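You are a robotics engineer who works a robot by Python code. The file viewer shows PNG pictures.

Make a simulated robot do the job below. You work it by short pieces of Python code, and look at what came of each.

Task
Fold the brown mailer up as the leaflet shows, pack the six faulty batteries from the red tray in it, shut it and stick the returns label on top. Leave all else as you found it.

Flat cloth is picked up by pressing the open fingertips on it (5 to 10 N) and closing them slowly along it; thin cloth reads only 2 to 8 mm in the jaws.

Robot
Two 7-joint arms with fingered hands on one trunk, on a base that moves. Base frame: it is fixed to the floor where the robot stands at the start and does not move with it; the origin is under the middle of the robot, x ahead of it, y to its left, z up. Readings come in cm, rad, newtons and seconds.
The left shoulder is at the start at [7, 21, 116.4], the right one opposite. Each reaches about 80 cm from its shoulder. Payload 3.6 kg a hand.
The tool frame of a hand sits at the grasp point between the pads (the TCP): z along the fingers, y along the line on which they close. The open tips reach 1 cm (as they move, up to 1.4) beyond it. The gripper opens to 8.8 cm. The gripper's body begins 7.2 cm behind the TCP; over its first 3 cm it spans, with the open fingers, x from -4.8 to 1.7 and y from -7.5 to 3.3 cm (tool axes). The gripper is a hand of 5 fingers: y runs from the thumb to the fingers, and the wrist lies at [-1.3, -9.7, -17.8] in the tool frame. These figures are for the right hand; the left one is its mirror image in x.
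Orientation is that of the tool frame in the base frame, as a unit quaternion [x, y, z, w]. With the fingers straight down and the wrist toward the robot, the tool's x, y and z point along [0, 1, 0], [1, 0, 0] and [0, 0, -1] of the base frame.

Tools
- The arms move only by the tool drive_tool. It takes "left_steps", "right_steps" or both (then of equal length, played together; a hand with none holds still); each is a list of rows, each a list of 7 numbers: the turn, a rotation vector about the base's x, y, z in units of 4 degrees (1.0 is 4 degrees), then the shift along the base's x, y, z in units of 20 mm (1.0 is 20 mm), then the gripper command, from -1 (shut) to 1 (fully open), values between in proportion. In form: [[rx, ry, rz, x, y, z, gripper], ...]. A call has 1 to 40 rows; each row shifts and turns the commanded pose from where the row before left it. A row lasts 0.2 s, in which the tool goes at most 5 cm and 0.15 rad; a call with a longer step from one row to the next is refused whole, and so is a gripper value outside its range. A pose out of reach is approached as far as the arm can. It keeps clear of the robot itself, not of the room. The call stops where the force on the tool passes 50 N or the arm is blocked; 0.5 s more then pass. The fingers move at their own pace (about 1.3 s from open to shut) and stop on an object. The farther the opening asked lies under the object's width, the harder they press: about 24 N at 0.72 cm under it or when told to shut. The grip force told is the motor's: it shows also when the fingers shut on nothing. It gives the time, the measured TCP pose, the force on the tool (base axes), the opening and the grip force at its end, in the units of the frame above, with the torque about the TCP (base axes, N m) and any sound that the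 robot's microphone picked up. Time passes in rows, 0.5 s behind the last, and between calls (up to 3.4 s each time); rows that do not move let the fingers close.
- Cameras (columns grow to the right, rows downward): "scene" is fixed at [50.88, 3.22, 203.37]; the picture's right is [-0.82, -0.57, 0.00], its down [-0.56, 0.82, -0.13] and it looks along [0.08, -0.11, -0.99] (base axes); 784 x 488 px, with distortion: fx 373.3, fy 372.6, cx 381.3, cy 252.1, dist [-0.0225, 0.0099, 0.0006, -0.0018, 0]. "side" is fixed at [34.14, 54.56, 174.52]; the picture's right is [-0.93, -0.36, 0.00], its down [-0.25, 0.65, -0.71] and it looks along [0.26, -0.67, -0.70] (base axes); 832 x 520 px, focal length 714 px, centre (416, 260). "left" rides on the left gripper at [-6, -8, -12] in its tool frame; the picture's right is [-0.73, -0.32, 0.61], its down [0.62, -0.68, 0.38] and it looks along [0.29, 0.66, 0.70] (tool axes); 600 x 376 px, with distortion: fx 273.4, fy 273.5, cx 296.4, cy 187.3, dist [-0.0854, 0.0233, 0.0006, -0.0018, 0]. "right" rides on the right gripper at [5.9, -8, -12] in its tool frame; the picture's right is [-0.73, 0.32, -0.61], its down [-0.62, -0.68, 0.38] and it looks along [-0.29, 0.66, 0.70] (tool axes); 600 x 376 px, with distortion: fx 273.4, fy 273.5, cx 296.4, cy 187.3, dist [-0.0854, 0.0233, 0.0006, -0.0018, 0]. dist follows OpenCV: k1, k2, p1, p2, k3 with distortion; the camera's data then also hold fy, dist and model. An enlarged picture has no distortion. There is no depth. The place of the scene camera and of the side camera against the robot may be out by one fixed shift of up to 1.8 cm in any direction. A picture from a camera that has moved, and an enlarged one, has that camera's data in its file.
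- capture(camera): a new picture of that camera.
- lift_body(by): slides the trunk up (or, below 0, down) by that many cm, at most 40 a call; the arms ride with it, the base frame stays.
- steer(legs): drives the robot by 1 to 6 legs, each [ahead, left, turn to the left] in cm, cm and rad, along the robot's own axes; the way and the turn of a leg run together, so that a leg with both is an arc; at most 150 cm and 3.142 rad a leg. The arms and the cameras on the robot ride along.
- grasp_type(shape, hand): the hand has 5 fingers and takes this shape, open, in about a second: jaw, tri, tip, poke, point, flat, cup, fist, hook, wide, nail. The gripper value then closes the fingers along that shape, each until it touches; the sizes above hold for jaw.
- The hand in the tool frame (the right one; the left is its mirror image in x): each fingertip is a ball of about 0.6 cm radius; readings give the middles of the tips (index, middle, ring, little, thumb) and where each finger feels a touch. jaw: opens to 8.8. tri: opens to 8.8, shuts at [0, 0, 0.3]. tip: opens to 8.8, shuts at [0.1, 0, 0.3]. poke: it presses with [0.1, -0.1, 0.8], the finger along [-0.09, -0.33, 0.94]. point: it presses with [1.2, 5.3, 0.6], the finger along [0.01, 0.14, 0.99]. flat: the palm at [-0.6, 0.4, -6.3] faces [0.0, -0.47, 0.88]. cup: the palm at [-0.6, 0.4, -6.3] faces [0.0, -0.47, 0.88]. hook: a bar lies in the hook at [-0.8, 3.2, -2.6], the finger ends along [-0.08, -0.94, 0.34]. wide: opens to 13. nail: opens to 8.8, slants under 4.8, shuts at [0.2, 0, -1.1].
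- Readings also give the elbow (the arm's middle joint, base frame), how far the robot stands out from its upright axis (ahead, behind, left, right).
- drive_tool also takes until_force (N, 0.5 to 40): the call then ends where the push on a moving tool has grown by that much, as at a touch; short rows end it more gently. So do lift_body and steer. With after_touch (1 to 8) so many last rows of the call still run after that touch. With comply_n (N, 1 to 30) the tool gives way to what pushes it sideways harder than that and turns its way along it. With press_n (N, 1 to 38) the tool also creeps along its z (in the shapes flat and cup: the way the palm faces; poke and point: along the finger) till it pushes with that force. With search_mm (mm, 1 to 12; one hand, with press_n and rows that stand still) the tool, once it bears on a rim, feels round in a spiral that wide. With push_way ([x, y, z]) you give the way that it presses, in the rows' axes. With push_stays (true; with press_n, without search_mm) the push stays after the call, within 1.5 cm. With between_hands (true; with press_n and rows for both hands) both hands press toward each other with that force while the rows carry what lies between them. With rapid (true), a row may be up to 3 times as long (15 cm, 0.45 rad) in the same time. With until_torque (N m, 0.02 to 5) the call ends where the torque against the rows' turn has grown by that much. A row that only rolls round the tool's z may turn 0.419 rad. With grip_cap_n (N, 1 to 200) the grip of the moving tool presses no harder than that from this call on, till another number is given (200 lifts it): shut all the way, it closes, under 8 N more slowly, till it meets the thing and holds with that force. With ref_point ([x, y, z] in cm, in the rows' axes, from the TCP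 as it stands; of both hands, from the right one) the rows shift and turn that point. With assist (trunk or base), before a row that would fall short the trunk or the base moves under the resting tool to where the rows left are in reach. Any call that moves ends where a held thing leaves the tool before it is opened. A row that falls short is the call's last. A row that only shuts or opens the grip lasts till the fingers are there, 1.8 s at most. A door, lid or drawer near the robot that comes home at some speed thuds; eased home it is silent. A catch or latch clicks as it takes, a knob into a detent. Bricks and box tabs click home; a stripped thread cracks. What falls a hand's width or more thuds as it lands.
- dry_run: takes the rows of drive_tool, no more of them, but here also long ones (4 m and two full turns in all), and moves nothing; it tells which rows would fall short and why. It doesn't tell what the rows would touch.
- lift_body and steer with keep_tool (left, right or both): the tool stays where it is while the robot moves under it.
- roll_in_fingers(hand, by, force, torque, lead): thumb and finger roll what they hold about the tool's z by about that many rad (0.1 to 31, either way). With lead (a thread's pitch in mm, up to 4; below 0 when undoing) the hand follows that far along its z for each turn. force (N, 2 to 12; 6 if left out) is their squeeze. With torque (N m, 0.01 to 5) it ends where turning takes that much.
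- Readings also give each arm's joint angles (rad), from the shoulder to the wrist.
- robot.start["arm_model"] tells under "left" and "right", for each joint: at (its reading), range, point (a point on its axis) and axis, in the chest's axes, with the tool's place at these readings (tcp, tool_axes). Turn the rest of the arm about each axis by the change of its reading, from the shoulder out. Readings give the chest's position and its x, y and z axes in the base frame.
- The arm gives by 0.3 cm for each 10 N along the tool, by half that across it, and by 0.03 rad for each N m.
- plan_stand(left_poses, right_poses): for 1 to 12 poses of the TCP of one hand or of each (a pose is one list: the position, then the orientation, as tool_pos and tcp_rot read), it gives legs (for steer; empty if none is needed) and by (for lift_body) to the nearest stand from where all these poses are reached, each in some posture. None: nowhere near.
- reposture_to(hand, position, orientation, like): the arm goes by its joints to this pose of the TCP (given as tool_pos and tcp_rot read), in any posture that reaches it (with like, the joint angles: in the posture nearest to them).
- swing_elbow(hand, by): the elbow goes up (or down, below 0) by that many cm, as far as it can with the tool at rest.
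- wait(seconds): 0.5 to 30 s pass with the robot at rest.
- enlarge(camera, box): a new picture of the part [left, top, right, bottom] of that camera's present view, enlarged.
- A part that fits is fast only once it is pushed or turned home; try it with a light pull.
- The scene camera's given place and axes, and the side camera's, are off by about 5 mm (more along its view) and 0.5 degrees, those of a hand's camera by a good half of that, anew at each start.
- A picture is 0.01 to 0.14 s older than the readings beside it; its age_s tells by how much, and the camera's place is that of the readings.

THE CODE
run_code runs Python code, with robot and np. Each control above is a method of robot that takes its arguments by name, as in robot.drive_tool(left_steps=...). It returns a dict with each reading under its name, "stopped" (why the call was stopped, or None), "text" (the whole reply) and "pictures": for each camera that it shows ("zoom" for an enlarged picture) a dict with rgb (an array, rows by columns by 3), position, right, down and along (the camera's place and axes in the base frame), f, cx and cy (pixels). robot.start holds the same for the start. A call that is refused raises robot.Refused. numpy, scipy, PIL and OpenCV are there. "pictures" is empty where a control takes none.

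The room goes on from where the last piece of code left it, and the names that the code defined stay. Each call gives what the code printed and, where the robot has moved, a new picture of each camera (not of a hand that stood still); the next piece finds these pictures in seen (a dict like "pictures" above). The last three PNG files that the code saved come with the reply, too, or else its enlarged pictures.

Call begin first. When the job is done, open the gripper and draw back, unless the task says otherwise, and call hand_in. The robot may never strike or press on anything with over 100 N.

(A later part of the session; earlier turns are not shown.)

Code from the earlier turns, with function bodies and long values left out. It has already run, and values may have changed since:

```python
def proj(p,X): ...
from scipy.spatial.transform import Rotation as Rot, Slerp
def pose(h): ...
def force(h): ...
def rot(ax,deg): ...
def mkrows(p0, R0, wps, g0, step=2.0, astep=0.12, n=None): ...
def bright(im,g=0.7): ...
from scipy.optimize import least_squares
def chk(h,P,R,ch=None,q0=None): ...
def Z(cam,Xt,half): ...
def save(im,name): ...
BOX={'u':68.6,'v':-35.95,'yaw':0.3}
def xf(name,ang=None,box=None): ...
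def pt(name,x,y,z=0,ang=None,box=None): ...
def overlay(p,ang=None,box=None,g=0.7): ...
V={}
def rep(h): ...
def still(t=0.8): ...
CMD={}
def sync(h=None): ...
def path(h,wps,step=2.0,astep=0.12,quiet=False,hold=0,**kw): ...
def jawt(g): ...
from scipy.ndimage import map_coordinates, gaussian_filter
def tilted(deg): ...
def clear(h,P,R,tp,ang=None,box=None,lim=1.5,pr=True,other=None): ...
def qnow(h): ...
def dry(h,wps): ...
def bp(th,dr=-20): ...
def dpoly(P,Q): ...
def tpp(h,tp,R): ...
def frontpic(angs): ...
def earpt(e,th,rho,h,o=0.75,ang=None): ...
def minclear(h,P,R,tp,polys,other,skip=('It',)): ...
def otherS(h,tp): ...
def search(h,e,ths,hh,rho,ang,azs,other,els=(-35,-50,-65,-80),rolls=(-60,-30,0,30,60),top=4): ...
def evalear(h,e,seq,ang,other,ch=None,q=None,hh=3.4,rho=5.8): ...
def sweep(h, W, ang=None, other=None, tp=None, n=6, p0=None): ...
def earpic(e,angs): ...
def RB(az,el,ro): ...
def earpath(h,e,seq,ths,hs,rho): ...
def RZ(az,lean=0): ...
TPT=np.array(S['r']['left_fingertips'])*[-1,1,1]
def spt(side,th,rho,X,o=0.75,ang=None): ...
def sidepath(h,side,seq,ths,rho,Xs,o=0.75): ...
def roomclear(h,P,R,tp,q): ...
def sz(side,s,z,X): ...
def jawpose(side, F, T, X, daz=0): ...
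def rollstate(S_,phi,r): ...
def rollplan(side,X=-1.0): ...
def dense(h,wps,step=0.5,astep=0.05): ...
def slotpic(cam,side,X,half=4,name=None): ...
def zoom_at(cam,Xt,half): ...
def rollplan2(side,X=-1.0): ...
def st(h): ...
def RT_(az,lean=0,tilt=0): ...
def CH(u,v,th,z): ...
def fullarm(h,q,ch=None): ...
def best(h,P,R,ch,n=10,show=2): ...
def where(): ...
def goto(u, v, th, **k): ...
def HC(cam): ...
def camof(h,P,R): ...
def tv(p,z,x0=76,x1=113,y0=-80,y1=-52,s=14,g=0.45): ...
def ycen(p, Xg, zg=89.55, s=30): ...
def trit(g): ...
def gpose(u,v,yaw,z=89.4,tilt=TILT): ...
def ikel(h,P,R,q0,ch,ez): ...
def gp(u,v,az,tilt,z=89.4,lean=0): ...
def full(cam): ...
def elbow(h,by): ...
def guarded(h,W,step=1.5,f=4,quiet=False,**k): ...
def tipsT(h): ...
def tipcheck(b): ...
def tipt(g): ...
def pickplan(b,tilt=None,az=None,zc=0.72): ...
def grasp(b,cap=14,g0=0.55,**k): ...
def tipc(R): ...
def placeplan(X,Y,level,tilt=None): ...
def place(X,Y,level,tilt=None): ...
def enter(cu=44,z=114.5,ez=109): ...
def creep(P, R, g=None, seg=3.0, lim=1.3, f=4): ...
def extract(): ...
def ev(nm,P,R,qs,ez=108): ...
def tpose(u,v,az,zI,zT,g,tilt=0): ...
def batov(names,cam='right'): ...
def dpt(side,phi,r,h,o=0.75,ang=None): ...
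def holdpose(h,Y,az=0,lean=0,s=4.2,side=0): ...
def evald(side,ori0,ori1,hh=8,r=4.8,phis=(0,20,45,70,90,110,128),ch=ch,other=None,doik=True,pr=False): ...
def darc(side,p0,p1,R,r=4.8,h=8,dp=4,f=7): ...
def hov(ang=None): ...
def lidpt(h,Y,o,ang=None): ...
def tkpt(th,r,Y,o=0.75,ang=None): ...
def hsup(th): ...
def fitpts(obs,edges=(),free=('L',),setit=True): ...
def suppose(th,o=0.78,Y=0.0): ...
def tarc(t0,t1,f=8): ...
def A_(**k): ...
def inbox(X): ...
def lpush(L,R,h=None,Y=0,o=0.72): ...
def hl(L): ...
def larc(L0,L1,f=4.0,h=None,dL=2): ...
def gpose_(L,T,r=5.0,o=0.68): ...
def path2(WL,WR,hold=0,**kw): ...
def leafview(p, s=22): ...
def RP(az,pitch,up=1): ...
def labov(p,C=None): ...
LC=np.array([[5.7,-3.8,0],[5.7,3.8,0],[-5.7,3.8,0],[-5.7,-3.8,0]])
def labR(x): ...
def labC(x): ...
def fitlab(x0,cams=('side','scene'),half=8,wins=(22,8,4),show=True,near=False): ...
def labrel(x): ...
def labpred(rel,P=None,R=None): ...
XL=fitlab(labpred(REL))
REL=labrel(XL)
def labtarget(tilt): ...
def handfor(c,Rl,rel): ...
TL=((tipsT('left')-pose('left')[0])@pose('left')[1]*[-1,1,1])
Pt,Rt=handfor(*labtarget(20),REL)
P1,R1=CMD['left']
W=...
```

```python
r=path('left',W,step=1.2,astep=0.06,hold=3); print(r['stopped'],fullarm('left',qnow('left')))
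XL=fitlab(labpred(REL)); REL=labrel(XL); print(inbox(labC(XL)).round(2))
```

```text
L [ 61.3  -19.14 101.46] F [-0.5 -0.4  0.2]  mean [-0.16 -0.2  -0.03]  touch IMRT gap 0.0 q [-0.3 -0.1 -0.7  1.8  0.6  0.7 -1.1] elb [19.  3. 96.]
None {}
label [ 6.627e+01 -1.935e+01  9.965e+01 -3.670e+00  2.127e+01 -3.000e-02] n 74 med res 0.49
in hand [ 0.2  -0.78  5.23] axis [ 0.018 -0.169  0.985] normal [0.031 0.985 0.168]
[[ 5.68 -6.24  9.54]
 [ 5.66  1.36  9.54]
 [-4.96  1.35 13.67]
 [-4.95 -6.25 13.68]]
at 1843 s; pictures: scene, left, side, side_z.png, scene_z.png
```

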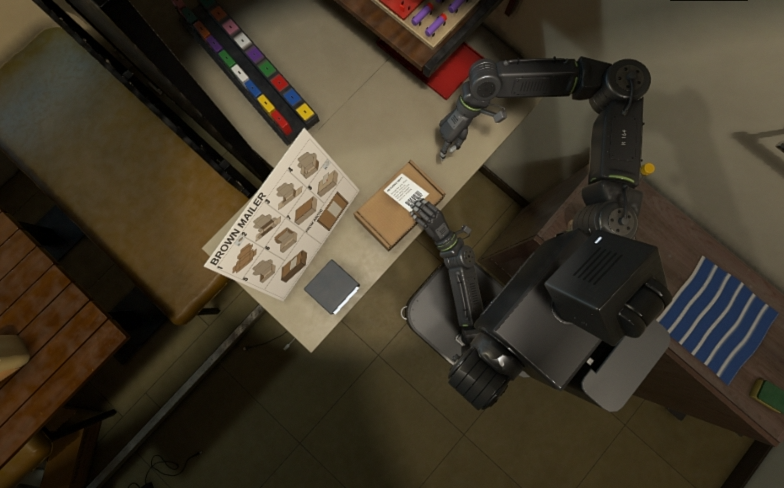

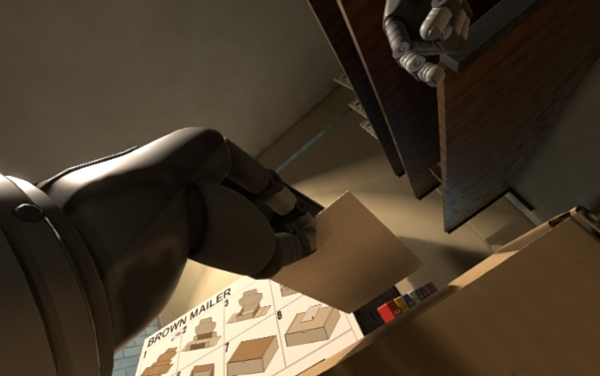

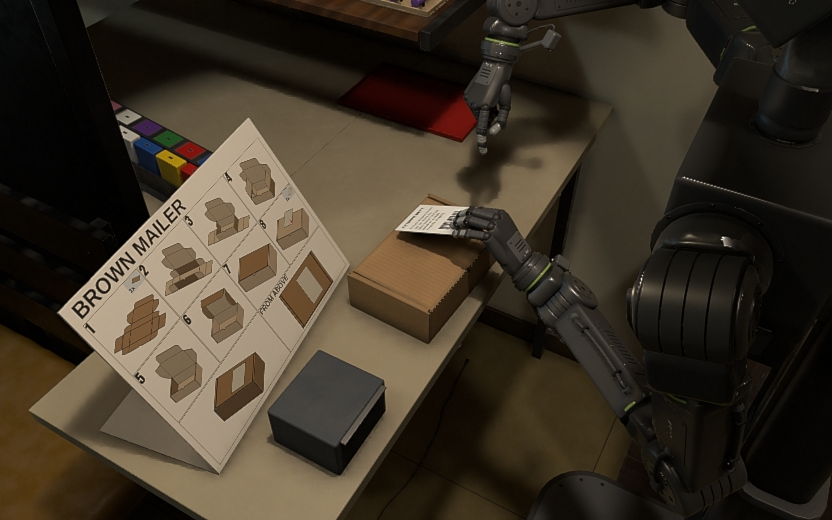

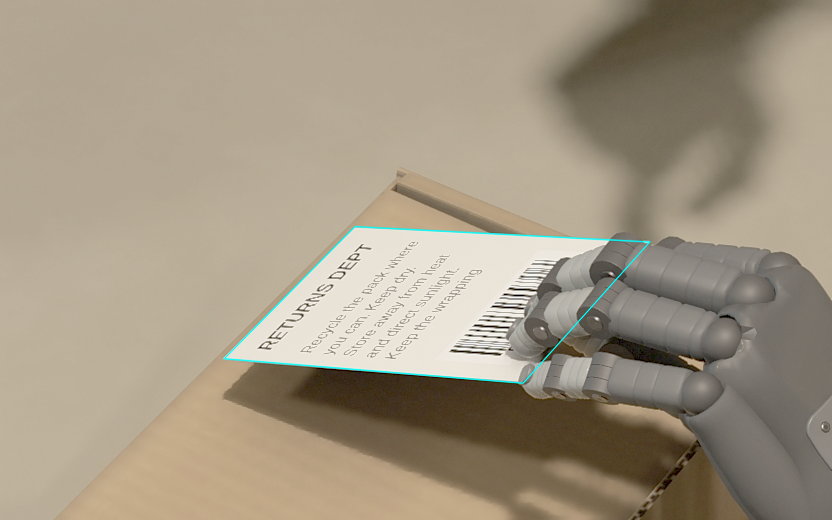

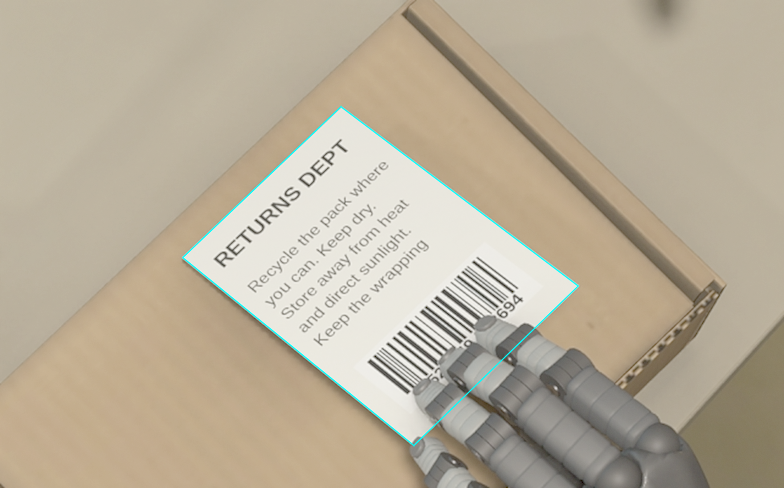

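```python
np.set_printoptions(suppress=True)
Rb,tb=xf('base'); sync('left'); P1,R1=CMD['left']
r=path('left',[(P1+Rb@[0,0.44,-1.8],R1,None)],step=0.25,hold=3,until_force=3)
XL=fitlab(labpred(REL)); REL=labrel(XL); print(inbox(labC(XL)).round(2))
P,R=pose('left'); clear('left',P,R,TL,lim=3)
```

```text
L [ 61.3  -18.61  99.56] F [-0.9  0.6 -0.2]  mean [-0.02 -0.16  0.45]  touch IMRT gap 0.02 q [-0.2 -0.  -0.8  1.8  0.8  0.8 -1.1] elb [21.  5. 96.]
label [ 66.35 -18.8   97.82  -3.79  21.35   0.5 ] n 74 med res 0.47
in hand [ 0.22 -0.71  5.29] axis [ 0.013 -0.171  0.985] normal [0.021 0.985 0.171]
[[ 5.69 -5.69  7.67]
 [ 5.73  1.91  7.73]
 [-4.89  1.92 11.88]
 [-4.92 -5.68 11.82]]
    F:2.0/T L:2.5/T T:2.5/T
at 1846 s; pictures: scene, left, side, side_z.png, scene_z.png
```

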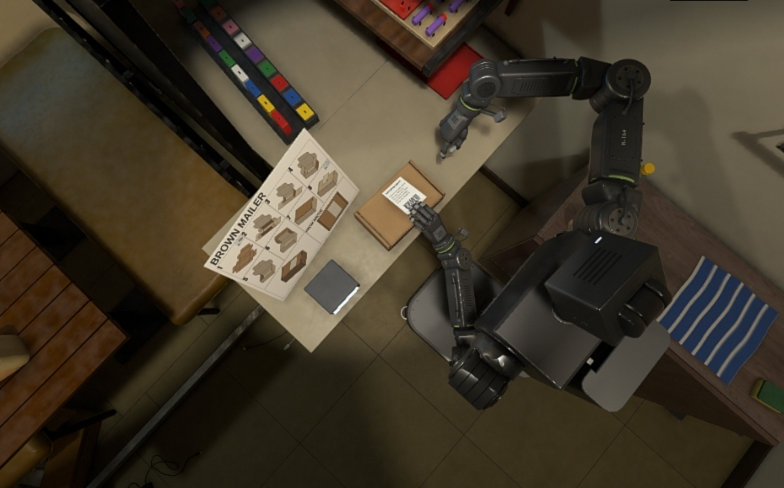

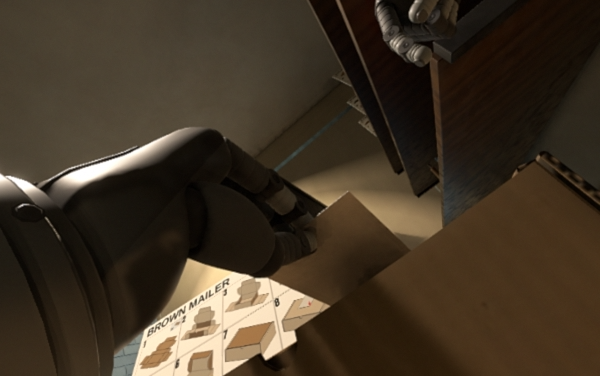

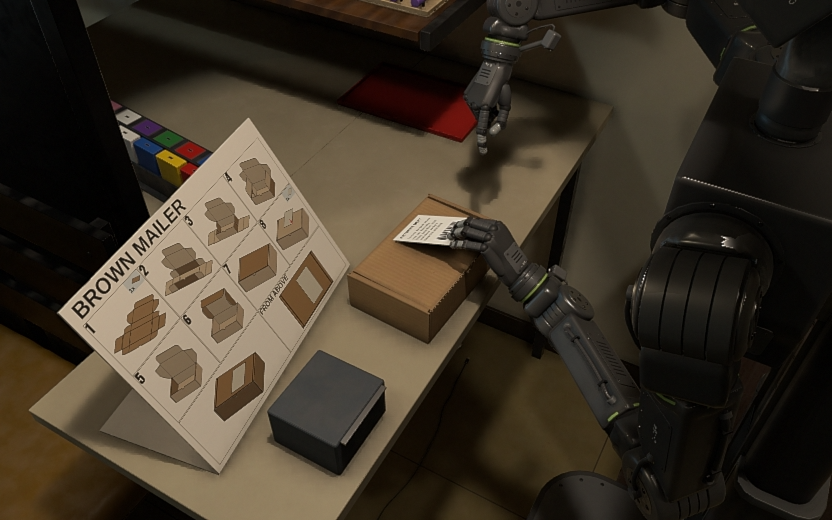

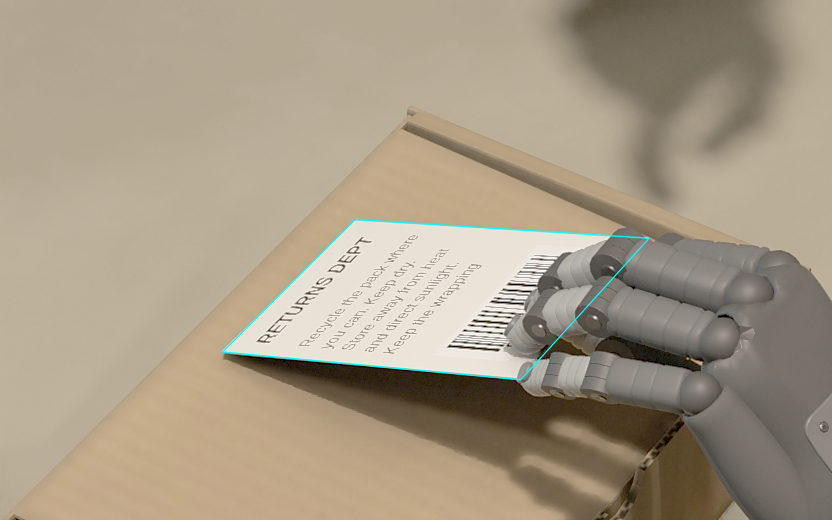

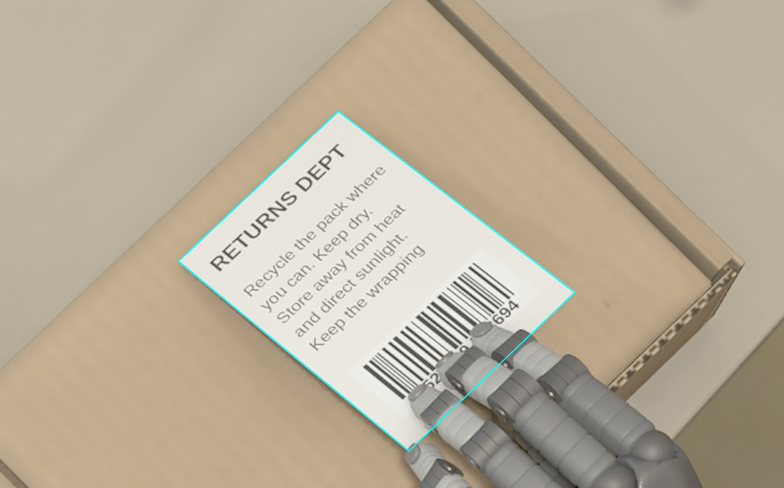

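```python
P1,R1=CMD['left']
r=path('left',[(P1+Rb@[0,-0.08,-0.4],R1,None),(P1+Rb@[-0.22,-0.08,-1.1],R1,None)],step=0.12,hold=3,until_force=3)
x0=labpred(REL); x0[2]+=0.35; x0[4]-=3.5
XL=fitlab(x0); REL=labrel(XL); print(inbox(labC(XL)).round(2))
P,R=pose('left'); clear('left',P,R,TL,lim=3)
RL=RB(90,-55,20); tp=XL[:3]+labR(XL)@[4.75,0,0.62]
W=[tpp('right',tp+[0,-3,7],RL),tpp('right',tp+[0,0,1.5],RL)]; sync('right')
sweep('right',W,other=(P,R,TL)); dry('right',W); print(inbox(tp).round(2))
```

```text
L [ 61.15 -18.63  98.47] F [-0.1  0.5  0. ]  mean [ 0.03 -0.12  0.14]  touch IMRT gap 0.04 q [-0.2  0.  -0.8  1.7  0.8  0.8 -1.1] elb [21.  5. 95.]
label [ 66.23 -18.91  97.16  -4.39  16.45   0.02] n 74 med res 0.48
in hand [ 0.15 -0.27  5.24] axis [ 0.008 -0.086  0.996] normal [0.024 0.996 0.086]
[[ 5.71 -5.87  7.5 ]
 [ 5.8   1.73  7.51]
 [-5.14  1.85 10.74]
 [-5.22 -5.75 10.73]]
    F:1.1/T L:1.7/T T:1.7/T
 seg 0 
 seg 1 
every row is in reach
right fingertips at the last pose, as now bent (base frame): [[67.9, -28.6, 97.9], [68.4, -34.1, 103.4], [69.6, -34.8, 103.6], [70.6, -35.2, 103.7], [67.1, -30.5, 100.7]]
[ 5.02 -2.06  8.37]
at 1850 s; pictures: scene, left, side, side_z.png, scene_z.png
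```

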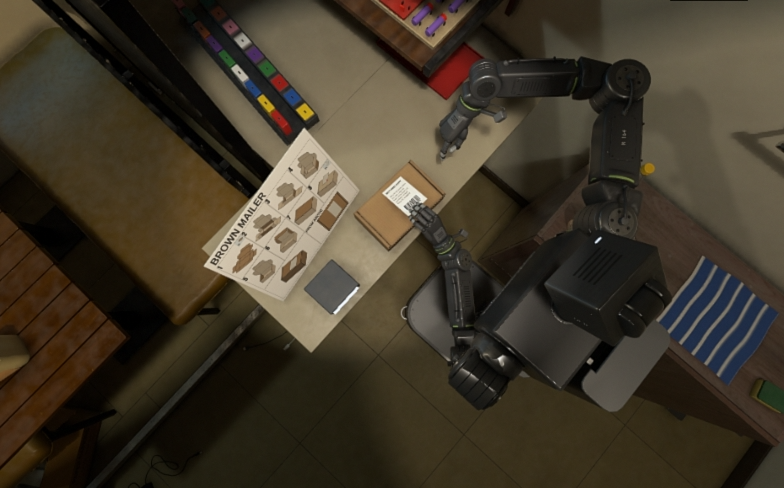

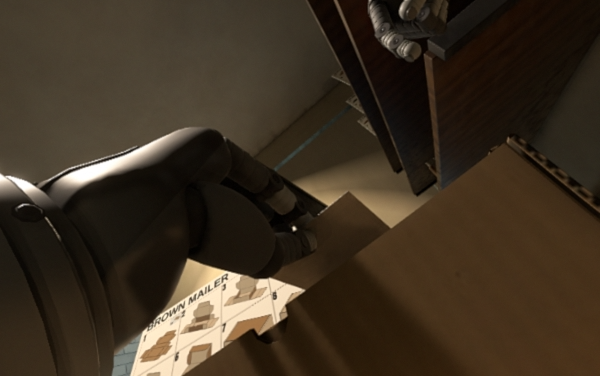

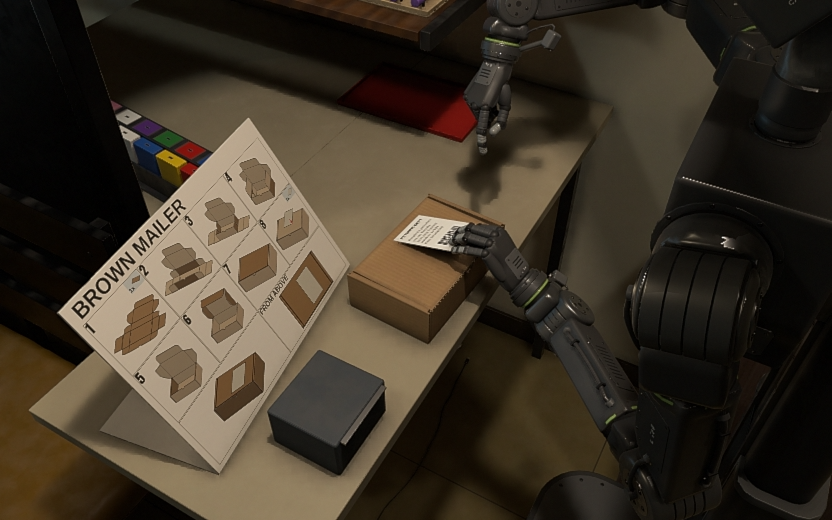

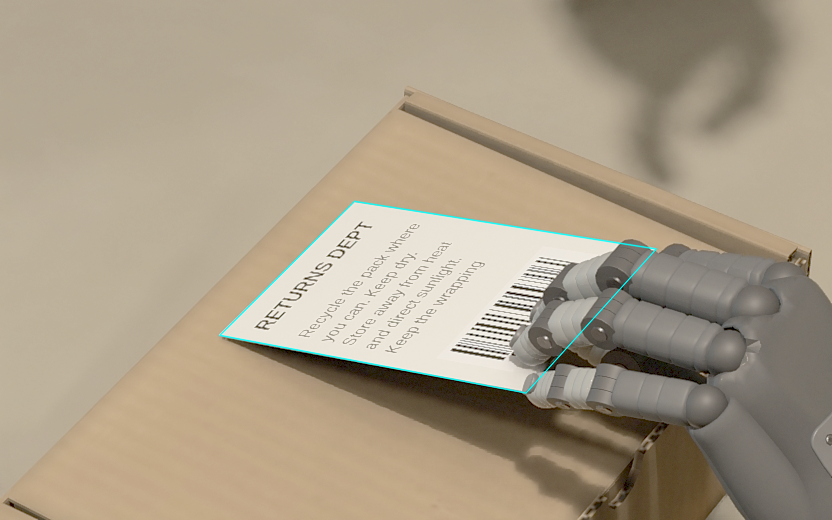

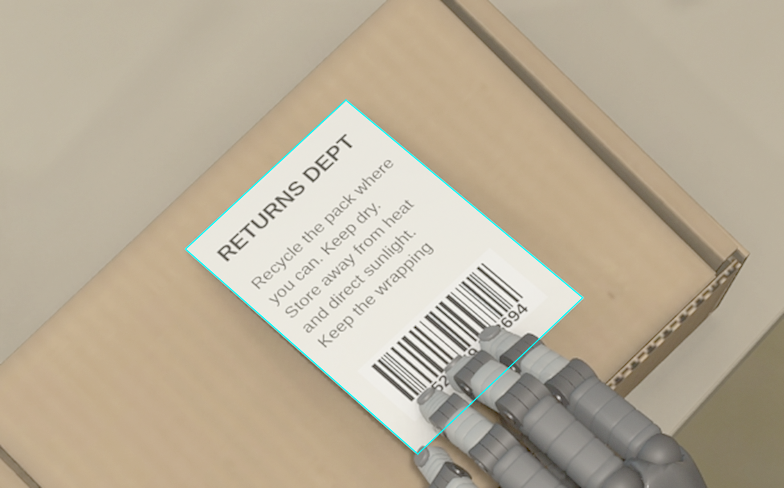

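```python
path('right',W,step=1.2,hold=2)
for dz in (0.5,0.25,0.1,0,-0.1,-0.2,-0.3,-0.4):
    r=path('right',[tpp('right',tp+[0,0,dz],RL)],step=0.2,hold=6,quiet=True); rep('right')
    fz=[v for k,v in r.items() if 'right' in k and 'mean' in k]
    print(dz,inbox(tipsT('right')[0]).round(2),fz)
    if fz and fz[0][2]>1.0: break
XL=fitlab(XL); print(inbox(labC(XL)).round(2))
```

```text
R [ 70.53 -24.59  98.73] F [ 0.1  0.7 -1. ]  mean [ 0.28  0.2  -0.29]  gap 8.08 q [ 1.6  0.6 -1.8  1.5  2.  -1.  -0.5] elb [ 52. -50. 125.]
R [ 70.53 -24.65  97.76] F [0.7 0.6 0.8]  mean [ 0.01  0.   -0.26]  gap 8.08 q [ 1.5  0.6 -1.8  1.5  1.9 -1.  -0.5] elb [ 52. -50. 124.]
0.5 [ 5.13 -2.23  8.8 ] [[0.01, 0.0, -0.26]]
R [ 70.73 -24.67  97.56] F [-0.1 -0.4  0.5]  mean [ 0.12 -0.2   0.03]  gap 8.08 q [ 1.5  0.6 -1.8  1.5  1.9 -1.  -0.5] elb [ 52. -50. 124.]
0.25 [ 5.34 -2.24  8.6 ] [[0.09, -0.21, 0.03]]
R [ 70.57 -24.58  97.55] F [ 0.3  0.5 -0.5]  mean [ 0.14 -0.07  0.03]  gap 8.08 q [ 1.5  0.6 -1.8  1.5  1.9 -1.  -0.5] elb [ 53. -50. 124.]
0.1 [ 5.17 -2.15  8.59] [[0.13, -0.09, 0.03]]
R [ 70.67 -24.59  97.34] F [-0.2  0.3  0.4]  mean [-0.02  0.05 -0.04]  gap 8.08 q [ 1.5  0.6 -1.8  1.5  1.9 -1.  -0.5] elb [ 53. -50. 124.]
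0 [ 5.27 -2.16  8.38] [[-0.01, 0.05, -0.04]]
R [ 70.52 -24.63  97.26] F [ 0.2 -0.3  0.2]  mean [-0.13 -0.07 -0.03]  gap 8.08 q [ 1.5  0.6 -1.8  1.5  1.9 -1.  -0.5] elb [ 52. -50. 124.]
-0.1 [ 5.12 -2.21  8.3 ] [[-0.14, -0.05, -0.03]]
R [ 70.61 -24.65  97.1 ] F [-0.7 -0.4  0.3]  mean [ 0.13 -0.23 -0.25]  gap 8.08 q [ 1.5  0.6 -1.8  1.5  1.9 -1.  -0.5] elb [ 53. -50. 124.]
-0.2 [ 5.21 -2.22  8.14] [[0.1, -0.25, -0.25]]
R [ 70.66 -24.67  97.07] F [ 0.8 -0.6  1.8]  mean [ 0.26 -0.29  1.32]  touch I gap 0.0 q [ 1.5  0.6 -1.8  1.5  1.9 -1.  -0.5] elb [ 52. -51. 124.]
-0.3 [ 5.29 -2.15  8.08] [[0.22, -0.32, 1.32]]
label [ 66.19 -18.91  97.11  -3.5   16.1   -0.21] n 67 med res 0.49
[[ 5.75 -5.78  7.5 ]
 [ 5.71  1.82  7.48]
 [-5.24  1.77 10.64]
 [-5.2  -5.83 10.67]]
at 1865 s; pictures: scene, right, side, side_z.png, scene_z.png
```

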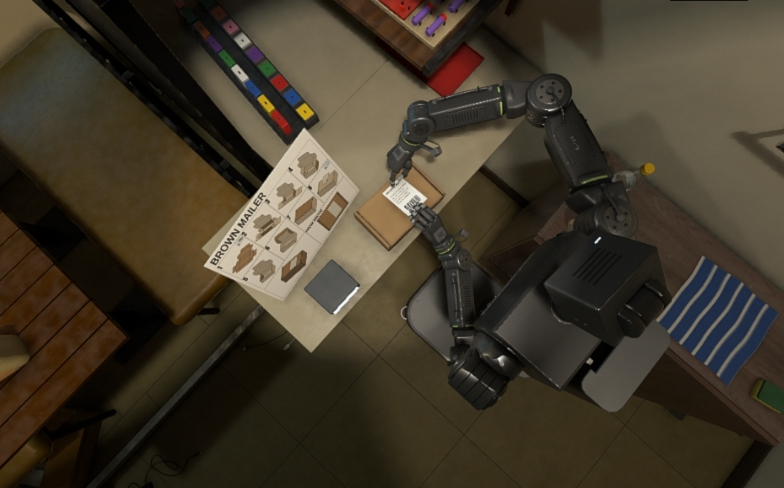

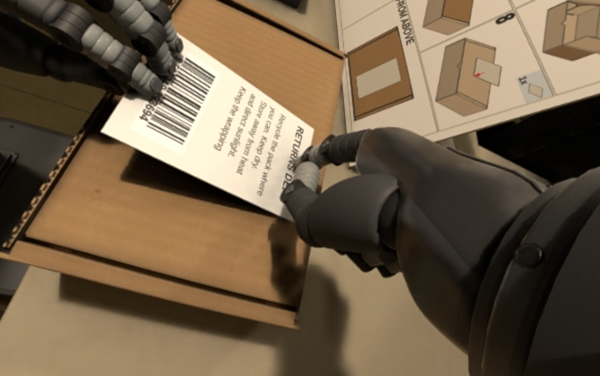

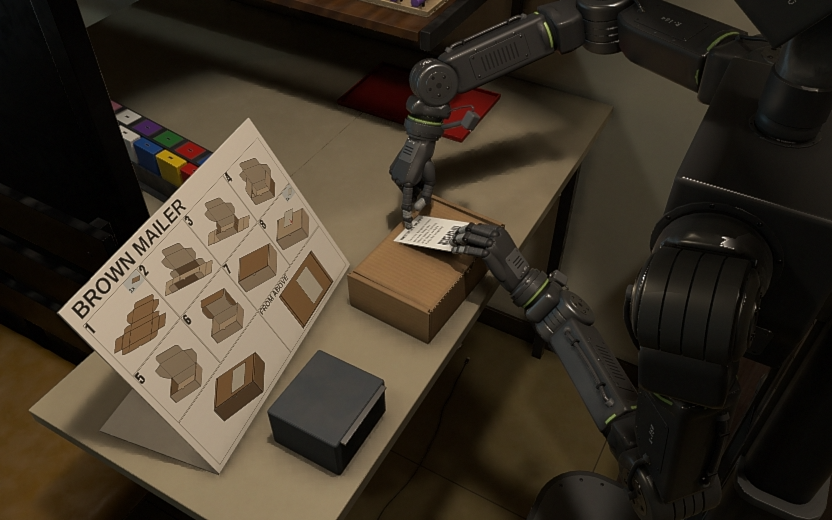

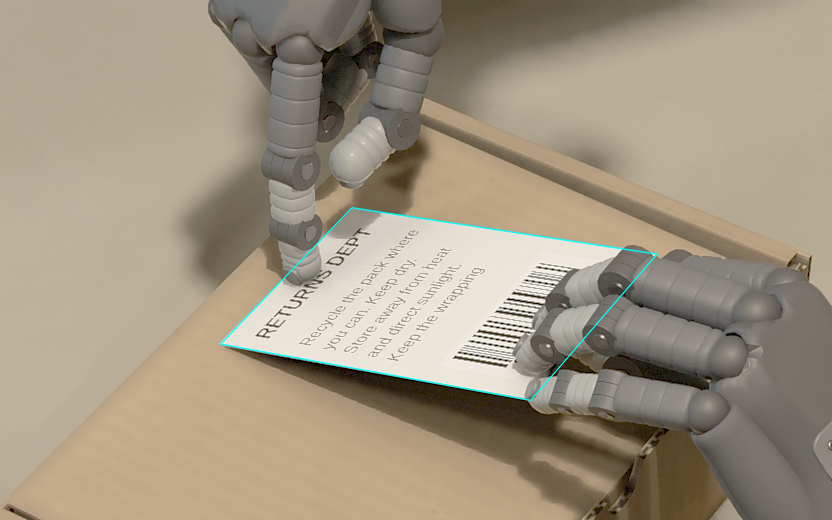

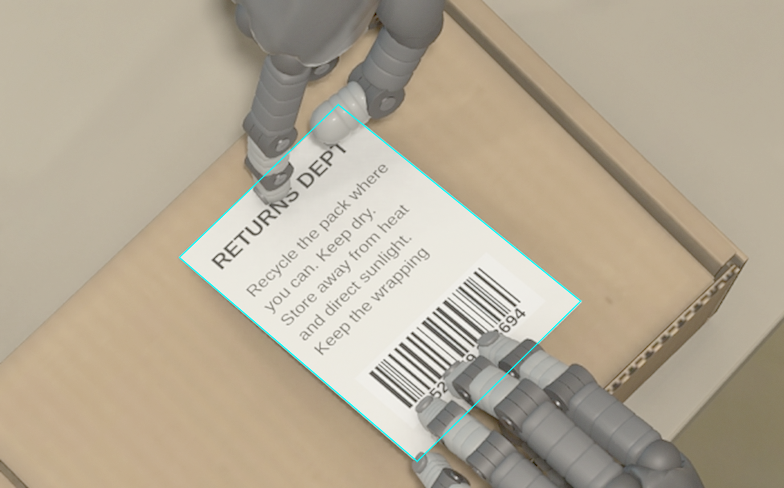

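```python
r=path('right',[tpp('right',tp+[0,0,-0.42],RL)],step=0.2,hold=5)
sync('left'); P1,R1=CMD['left']
path('left',[(P1+[0,0,0.1],R1,-0.9),(P1+[0,0,0.2],R1,-0.8),(P1+[0,0,0.3],R1,-0.7)],step=1,hold=5); rep('right')
print(inbox(tipsT('left')).round(2))
x0=XL.copy(); XL=fitlab(x0); print(inbox(labC(XL)).round(2))
```

```text
R [ 70.63 -24.66  96.94] F [-0.5 -1.4  2.4]  mean [ 0.69 -1.15  3.2 ]  touch I gap 0.0 q [ 1.5  0.6 -1.8  1.5  1.9 -1.  -0.5] elb [ 52. -50. 124.]
L [ 61.2  -18.6   98.72] F [ 0.1 -0.6  0.3]  mean [-0.12 -0.2  -0.03]  gap 1.47 q [-0.2  0.  -0.8  1.7  0.8  0.8 -1.1] elb [21.  5. 96.]
R [ 70.6  -24.62  96.91] F [0.6 0.5 2.8]  mean [0.28 0.49 2.41]  touch I gap 8.1 q [ 1.5  0.6 -1.8  1.5  1.9 -1.  -0.5] elb [ 52. -50. 124.]
[[-4.22 -2.54 11.84]
 [-4.14 -1.29 11.85]
 [-4.34  0.4  11.98]
 [-5.33  1.55 12.35]
 [-4.87 -1.98  9.31]]
label [ 66.11 -18.92  96.87  -3.51  13.48  -0.22] n 65 med res 0.53
[[ 5.73 -5.8   7.51]
 [ 5.69  1.8   7.49]
 [-5.39  1.75 10.14]
 [-5.36 -5.85 10.17]]
at 1869 s; pictures: scene, right, left, side, side_z.png, scene_z.png
```

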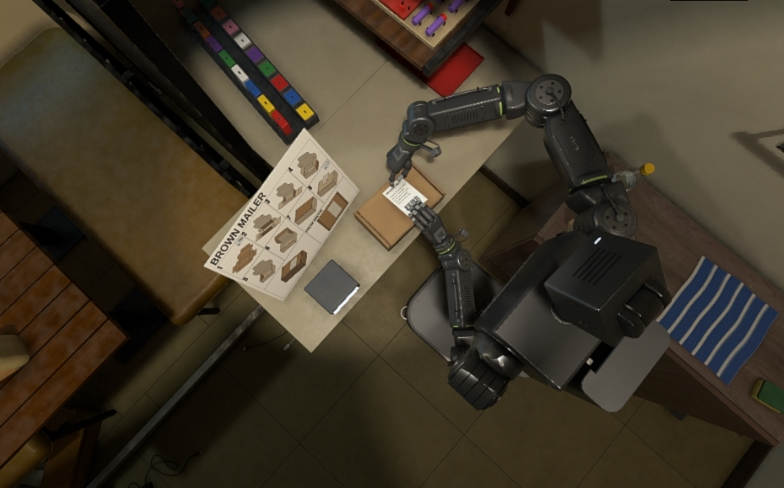

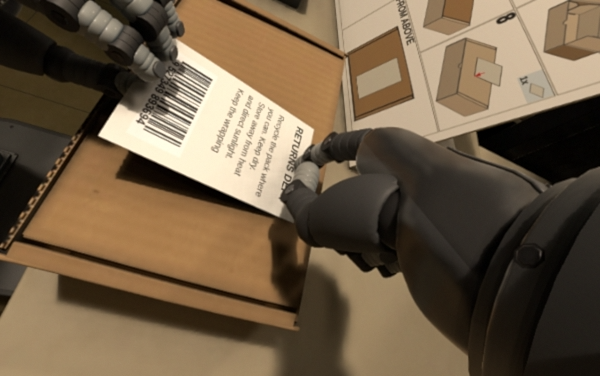

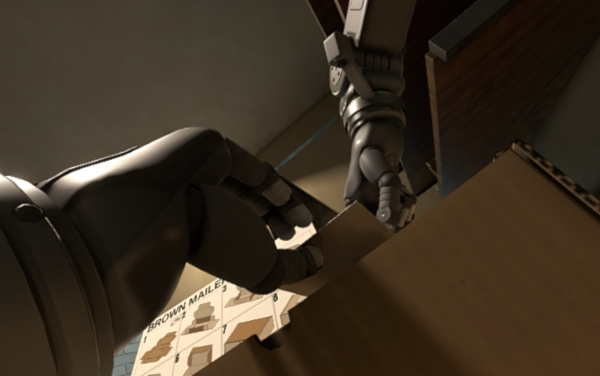

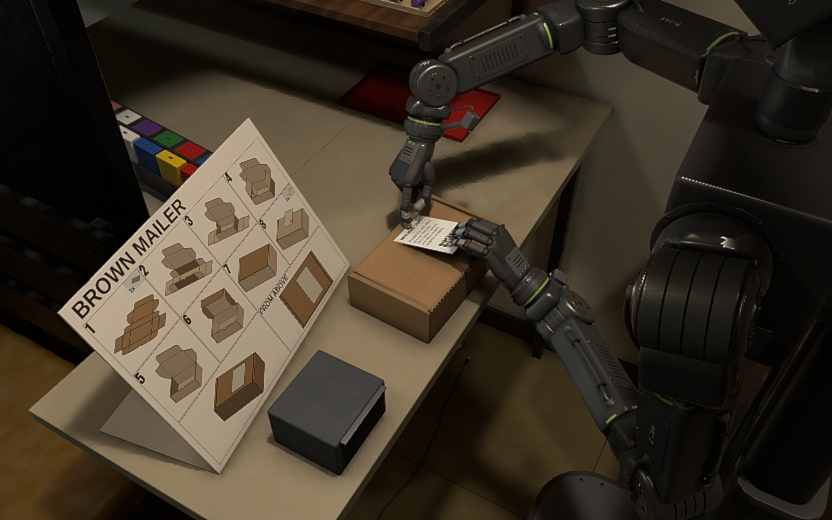

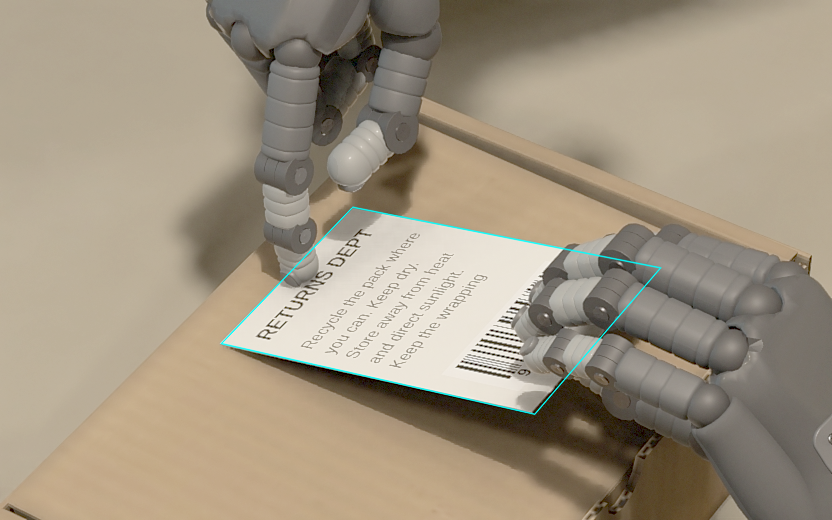

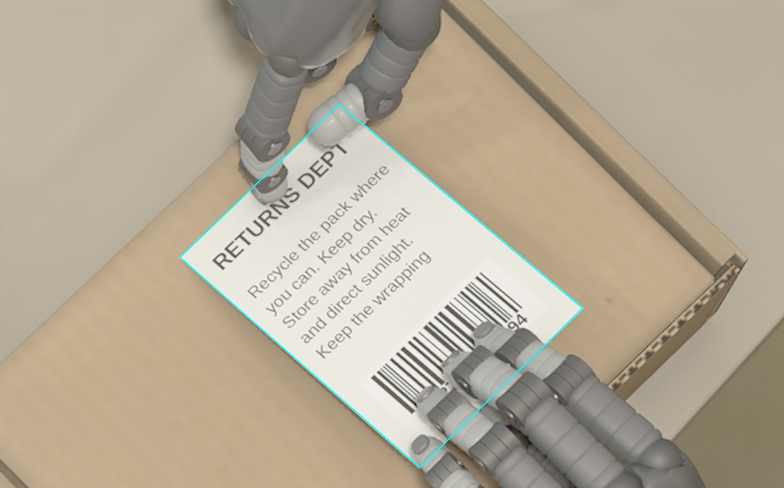

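```python
P1,R1=CMD['left']
r=path('left',[(P1+Rb@[-0.5,0,-0.6],R1,None),(P1+Rb@[-2.2,0,-0.8],R1,None)],step=0.15,until_force=3,hold=2)
if not r['stopped']: path('left',[(P1+Rb@[-9,2,0.5],R1,None)],step=1.0)
rep('right')
c=pt('base',0,-2,7.3); XL=fitlab([c[0],c[1],c[2],-3.6,-1.5,0],near=True); print(inbox(labC(XL)).round(2))
```

```text
L [ 58.99 -18.58  97.99] F [ 0.6 -0.4 -0.9]  mean [-0.25 -0.35  0.08]  gap 1.47 q [-0.3  0.  -0.8  1.7  0.7  0.8 -1.1] elb [20.  6. 96.]
L [ 52.17 -15.91  99.2 ] F [ 0.7 -0.2  0.9]   gap 1.47 q [-0.4  0.2 -0.9  1.9  0.7  0.9 -1.1] elb [15. 10. 97.]
R [ 70.74 -24.68  97.01] F [ 0.3 -0.8  0.3]   touch I gap 0.01 q [ 1.5  0.6 -1.8  1.5  1.9 -1.  -0.5] elb [ 52. -51. 124.]
label [ 65.89 -18.89  95.34  -3.71  -2.13  -0.19] n 94 med res 0.51
[[ 5.65 -5.8   7.52]
 [ 5.65  1.8   7.49]
 [-5.74  1.79  7.07]
 [-5.74 -5.81  7.1 ]]
at 1875 s; pictures: scene, right, left, side, side_z.png, scene_z.png
```

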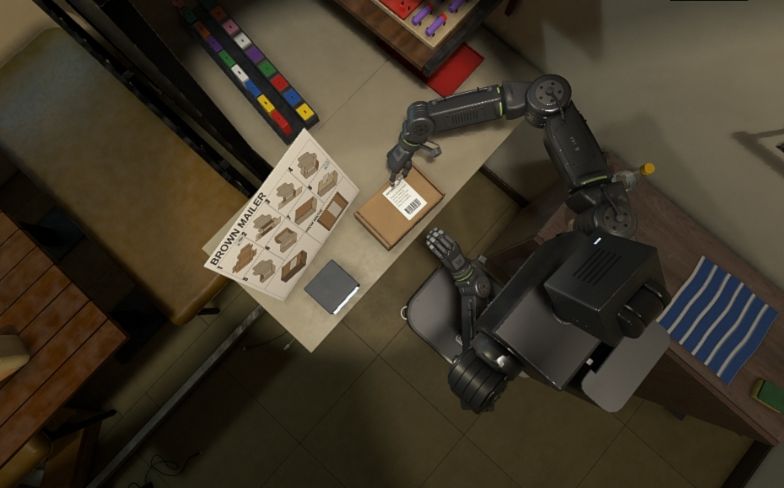

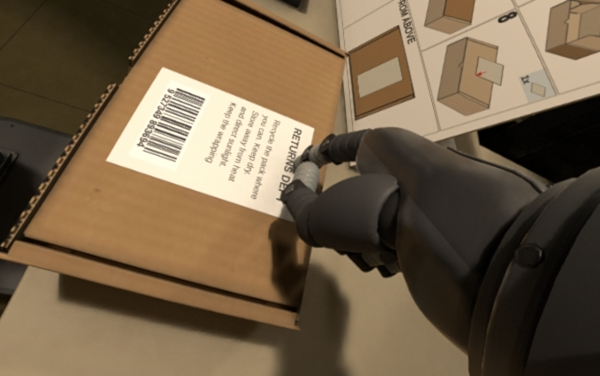

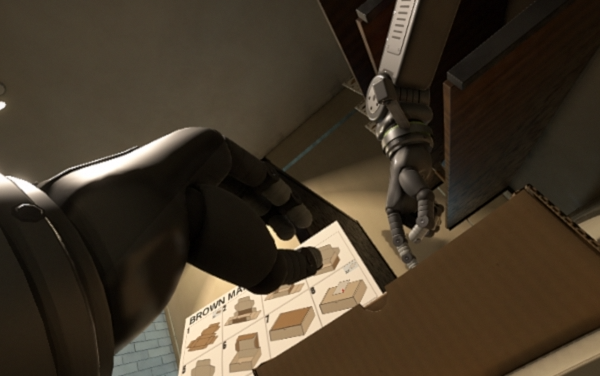

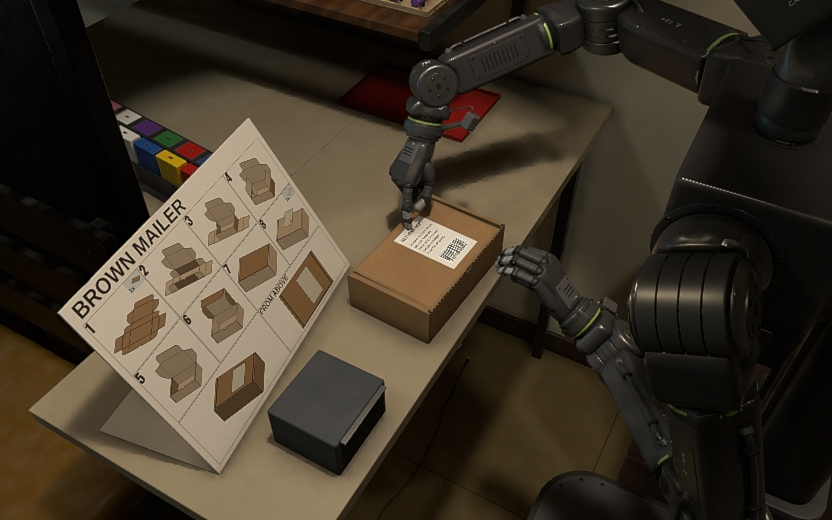

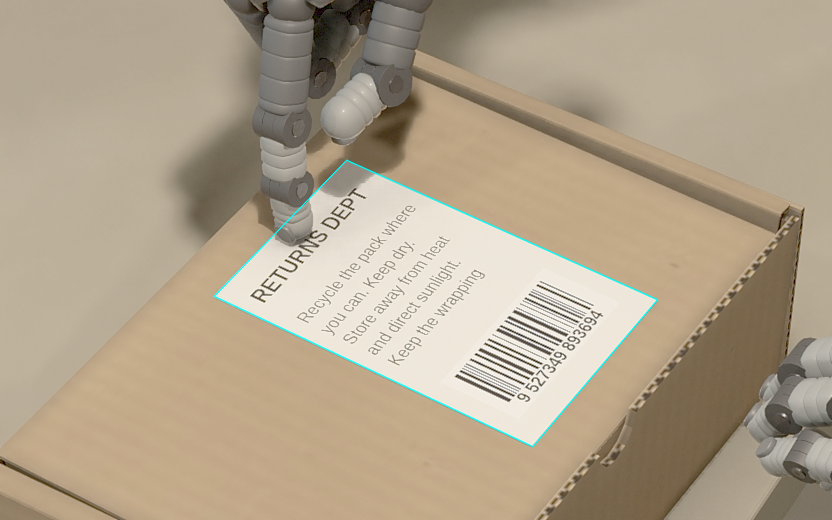

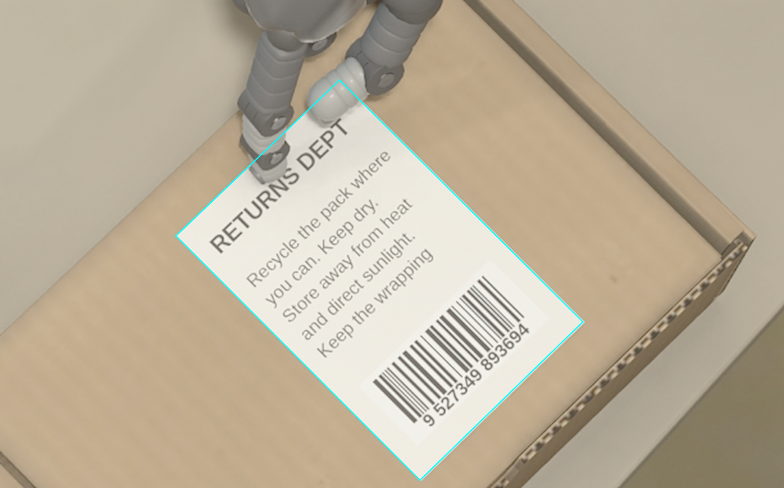

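```python
def ltip(X,Y,dz): return tpp('right',pt('base',X,Y,7.3+0.037*X+0.55+dz),RL)
def dab(X,Y,f=5.0,t=1.0):
    sync('right'); P1,R1=CMD['right']
    path('right',[(P1+[0,0,1.3],R1,None),ltip(X,Y,1.2),ltip(X,Y,0.35)],step=1.0,quiet=True)
    r=path('right',[ltip(X,Y,-0.45)],step=0.1,until_force=f,quiet=True)
    r=still(t); fz=[v for k,v in r.items() if 'right' in k and 'mean' in k]
    print((X,Y),'tip',inbox(tipsT('right')[0]).round(2),'F',fz or force('right'))
dab(0,-2,6,2.0)
save(bright(Z('side',pt('base',0,-2,7.3),9)['rgb'],0.6),'a.png')
```

```text
STOPPED: stopped in row 8 (right hand): the force on the tool changed by as much as was asked; the commanded pose now l
(0, -2) tip [-0.11 -1.99  7.71] F [[0.03, -0.09, 1.47]]
at 1882 s; pictures: scene, right, side, a.png
```

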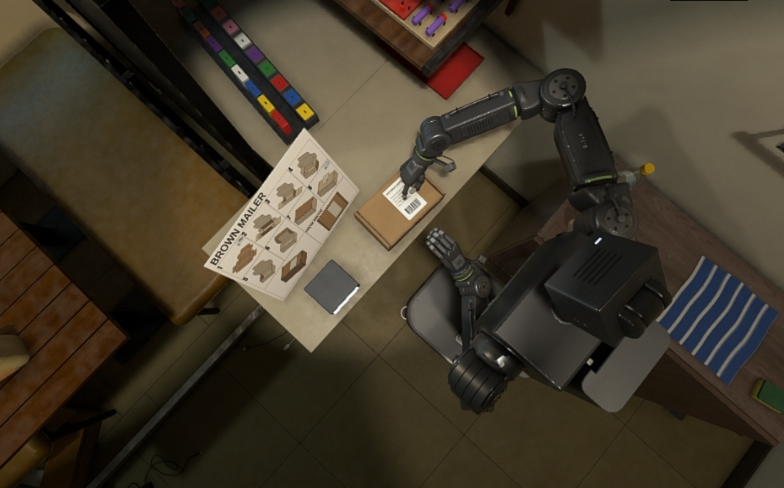

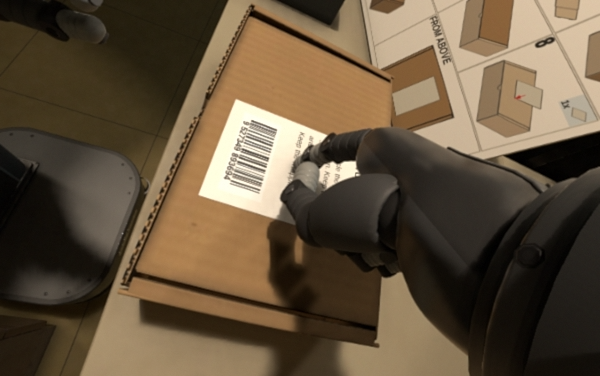

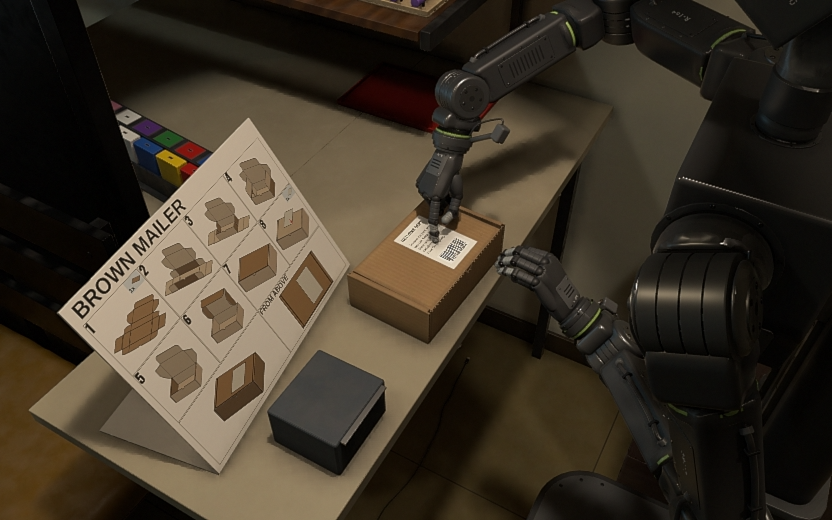

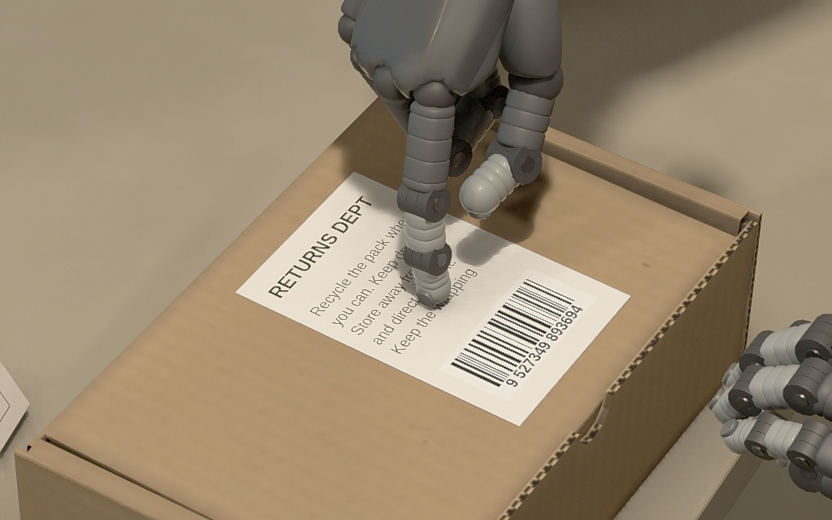

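```python
def dab(X,Y,dz=-0.45,n=7):
    sync('right'); P1,R1=CMD['right']
    path('right',[(P1+[0,0,1.3],R1,None),ltip(X,Y,1.2),ltip(X,Y,0.2)],step=1.0,quiet=True)
    r=path('right',[ltip(X,Y,dz)],step=0.13,until_force=14,quiet=True,hold=n)
    fz=[v for k,v in r.items() if 'right' in k and 'mean' in k]
    print((X,Y),'tip',inbox(tipsT('right')[0]).round(2),'F',fz or force('right'))
dab(0,-2,-0.5,12)
for X,Y in ((4.3,-2),(4.3,0.5),(0,0.5),(-4.3,0.5),(-4.3,-2),(-4.3,-4.5),(0,-4.5),(4.3,-4.5)): dab(X,Y)
sync('right'); P1,R1=CMD['right']; path('right',[(P1+[0,0,2],R1,None),(P1+[0,-8,6],R1,None)],step=1.2)
XL=fitlab(XL,near=True); print(inbox(labC(XL)).round(2))
```

```text
(0, -2) tip [ 0.   -2.23  7.65] F [[-0.63, -1.62, 6.99]]
(4.3, -2) tip [ 4.41 -1.91  7.98] F [[-0.51, -3.02, 12.12]]
(4.3, 0.5) tip [4.24 0.52 7.74] F [[-0.37, -4.46, 17.15]]
STOPPED: stopped in row 12 (right hand): the force on the tool changed by as much as was asked; the commanded pose now 
(0, 0.5) tip [0.62 1.16 7.85] F [[-1.46, -6.04, 20.48]]
(-4.3, 0.5) tip [-4.21  0.61  7.59] F [[-0.29, -3.05, 9.95]]
(-4.3, -2) tip [-4.57 -2.13  7.73] F [[-0.94, -3.04, 13.0]]
STOPPED: stopped in row 7 (right hand): the force on the tool changed by as much as was asked; the commanded pose now l
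(-4.3, -4.5) tip [-3.95 -4.29  7.66] F [[-1.71, -5.55, 22.27]]
(0, -4.5) tip [ 0.02 -4.49  7.84] F [[-0.18, -2.51, 11.15]]
STOPPED: stopped in row 6 (right hand): the force on the tool changed by as much as was asked; the commanded pose now l
(4.3, -4.5) tip [ 4.32 -4.59  7.72] F [-1.75801776 -0.43517074  3.1       ]
R [ 69.58 -34.85 102.71] F [-1.1  0.6 -0.5]   gap 0.0 q [ 1.6  0.9 -1.8  1.5  2.  -1.2 -0.6] elb [ 48. -57. 127.]
label [ 65.9  -18.87  95.33  -3.72  -2.23  -0.22] n 100 med res 0.47
[[ 5.65 -5.78  7.53]
 [ 5.65  1.82  7.5 ]
 [-5.74  1.81  7.05]
 [-5.74 -5.79  7.08]]
at 1932 s; pictures: scene, right, side, side_z.png, scene_z.png
```

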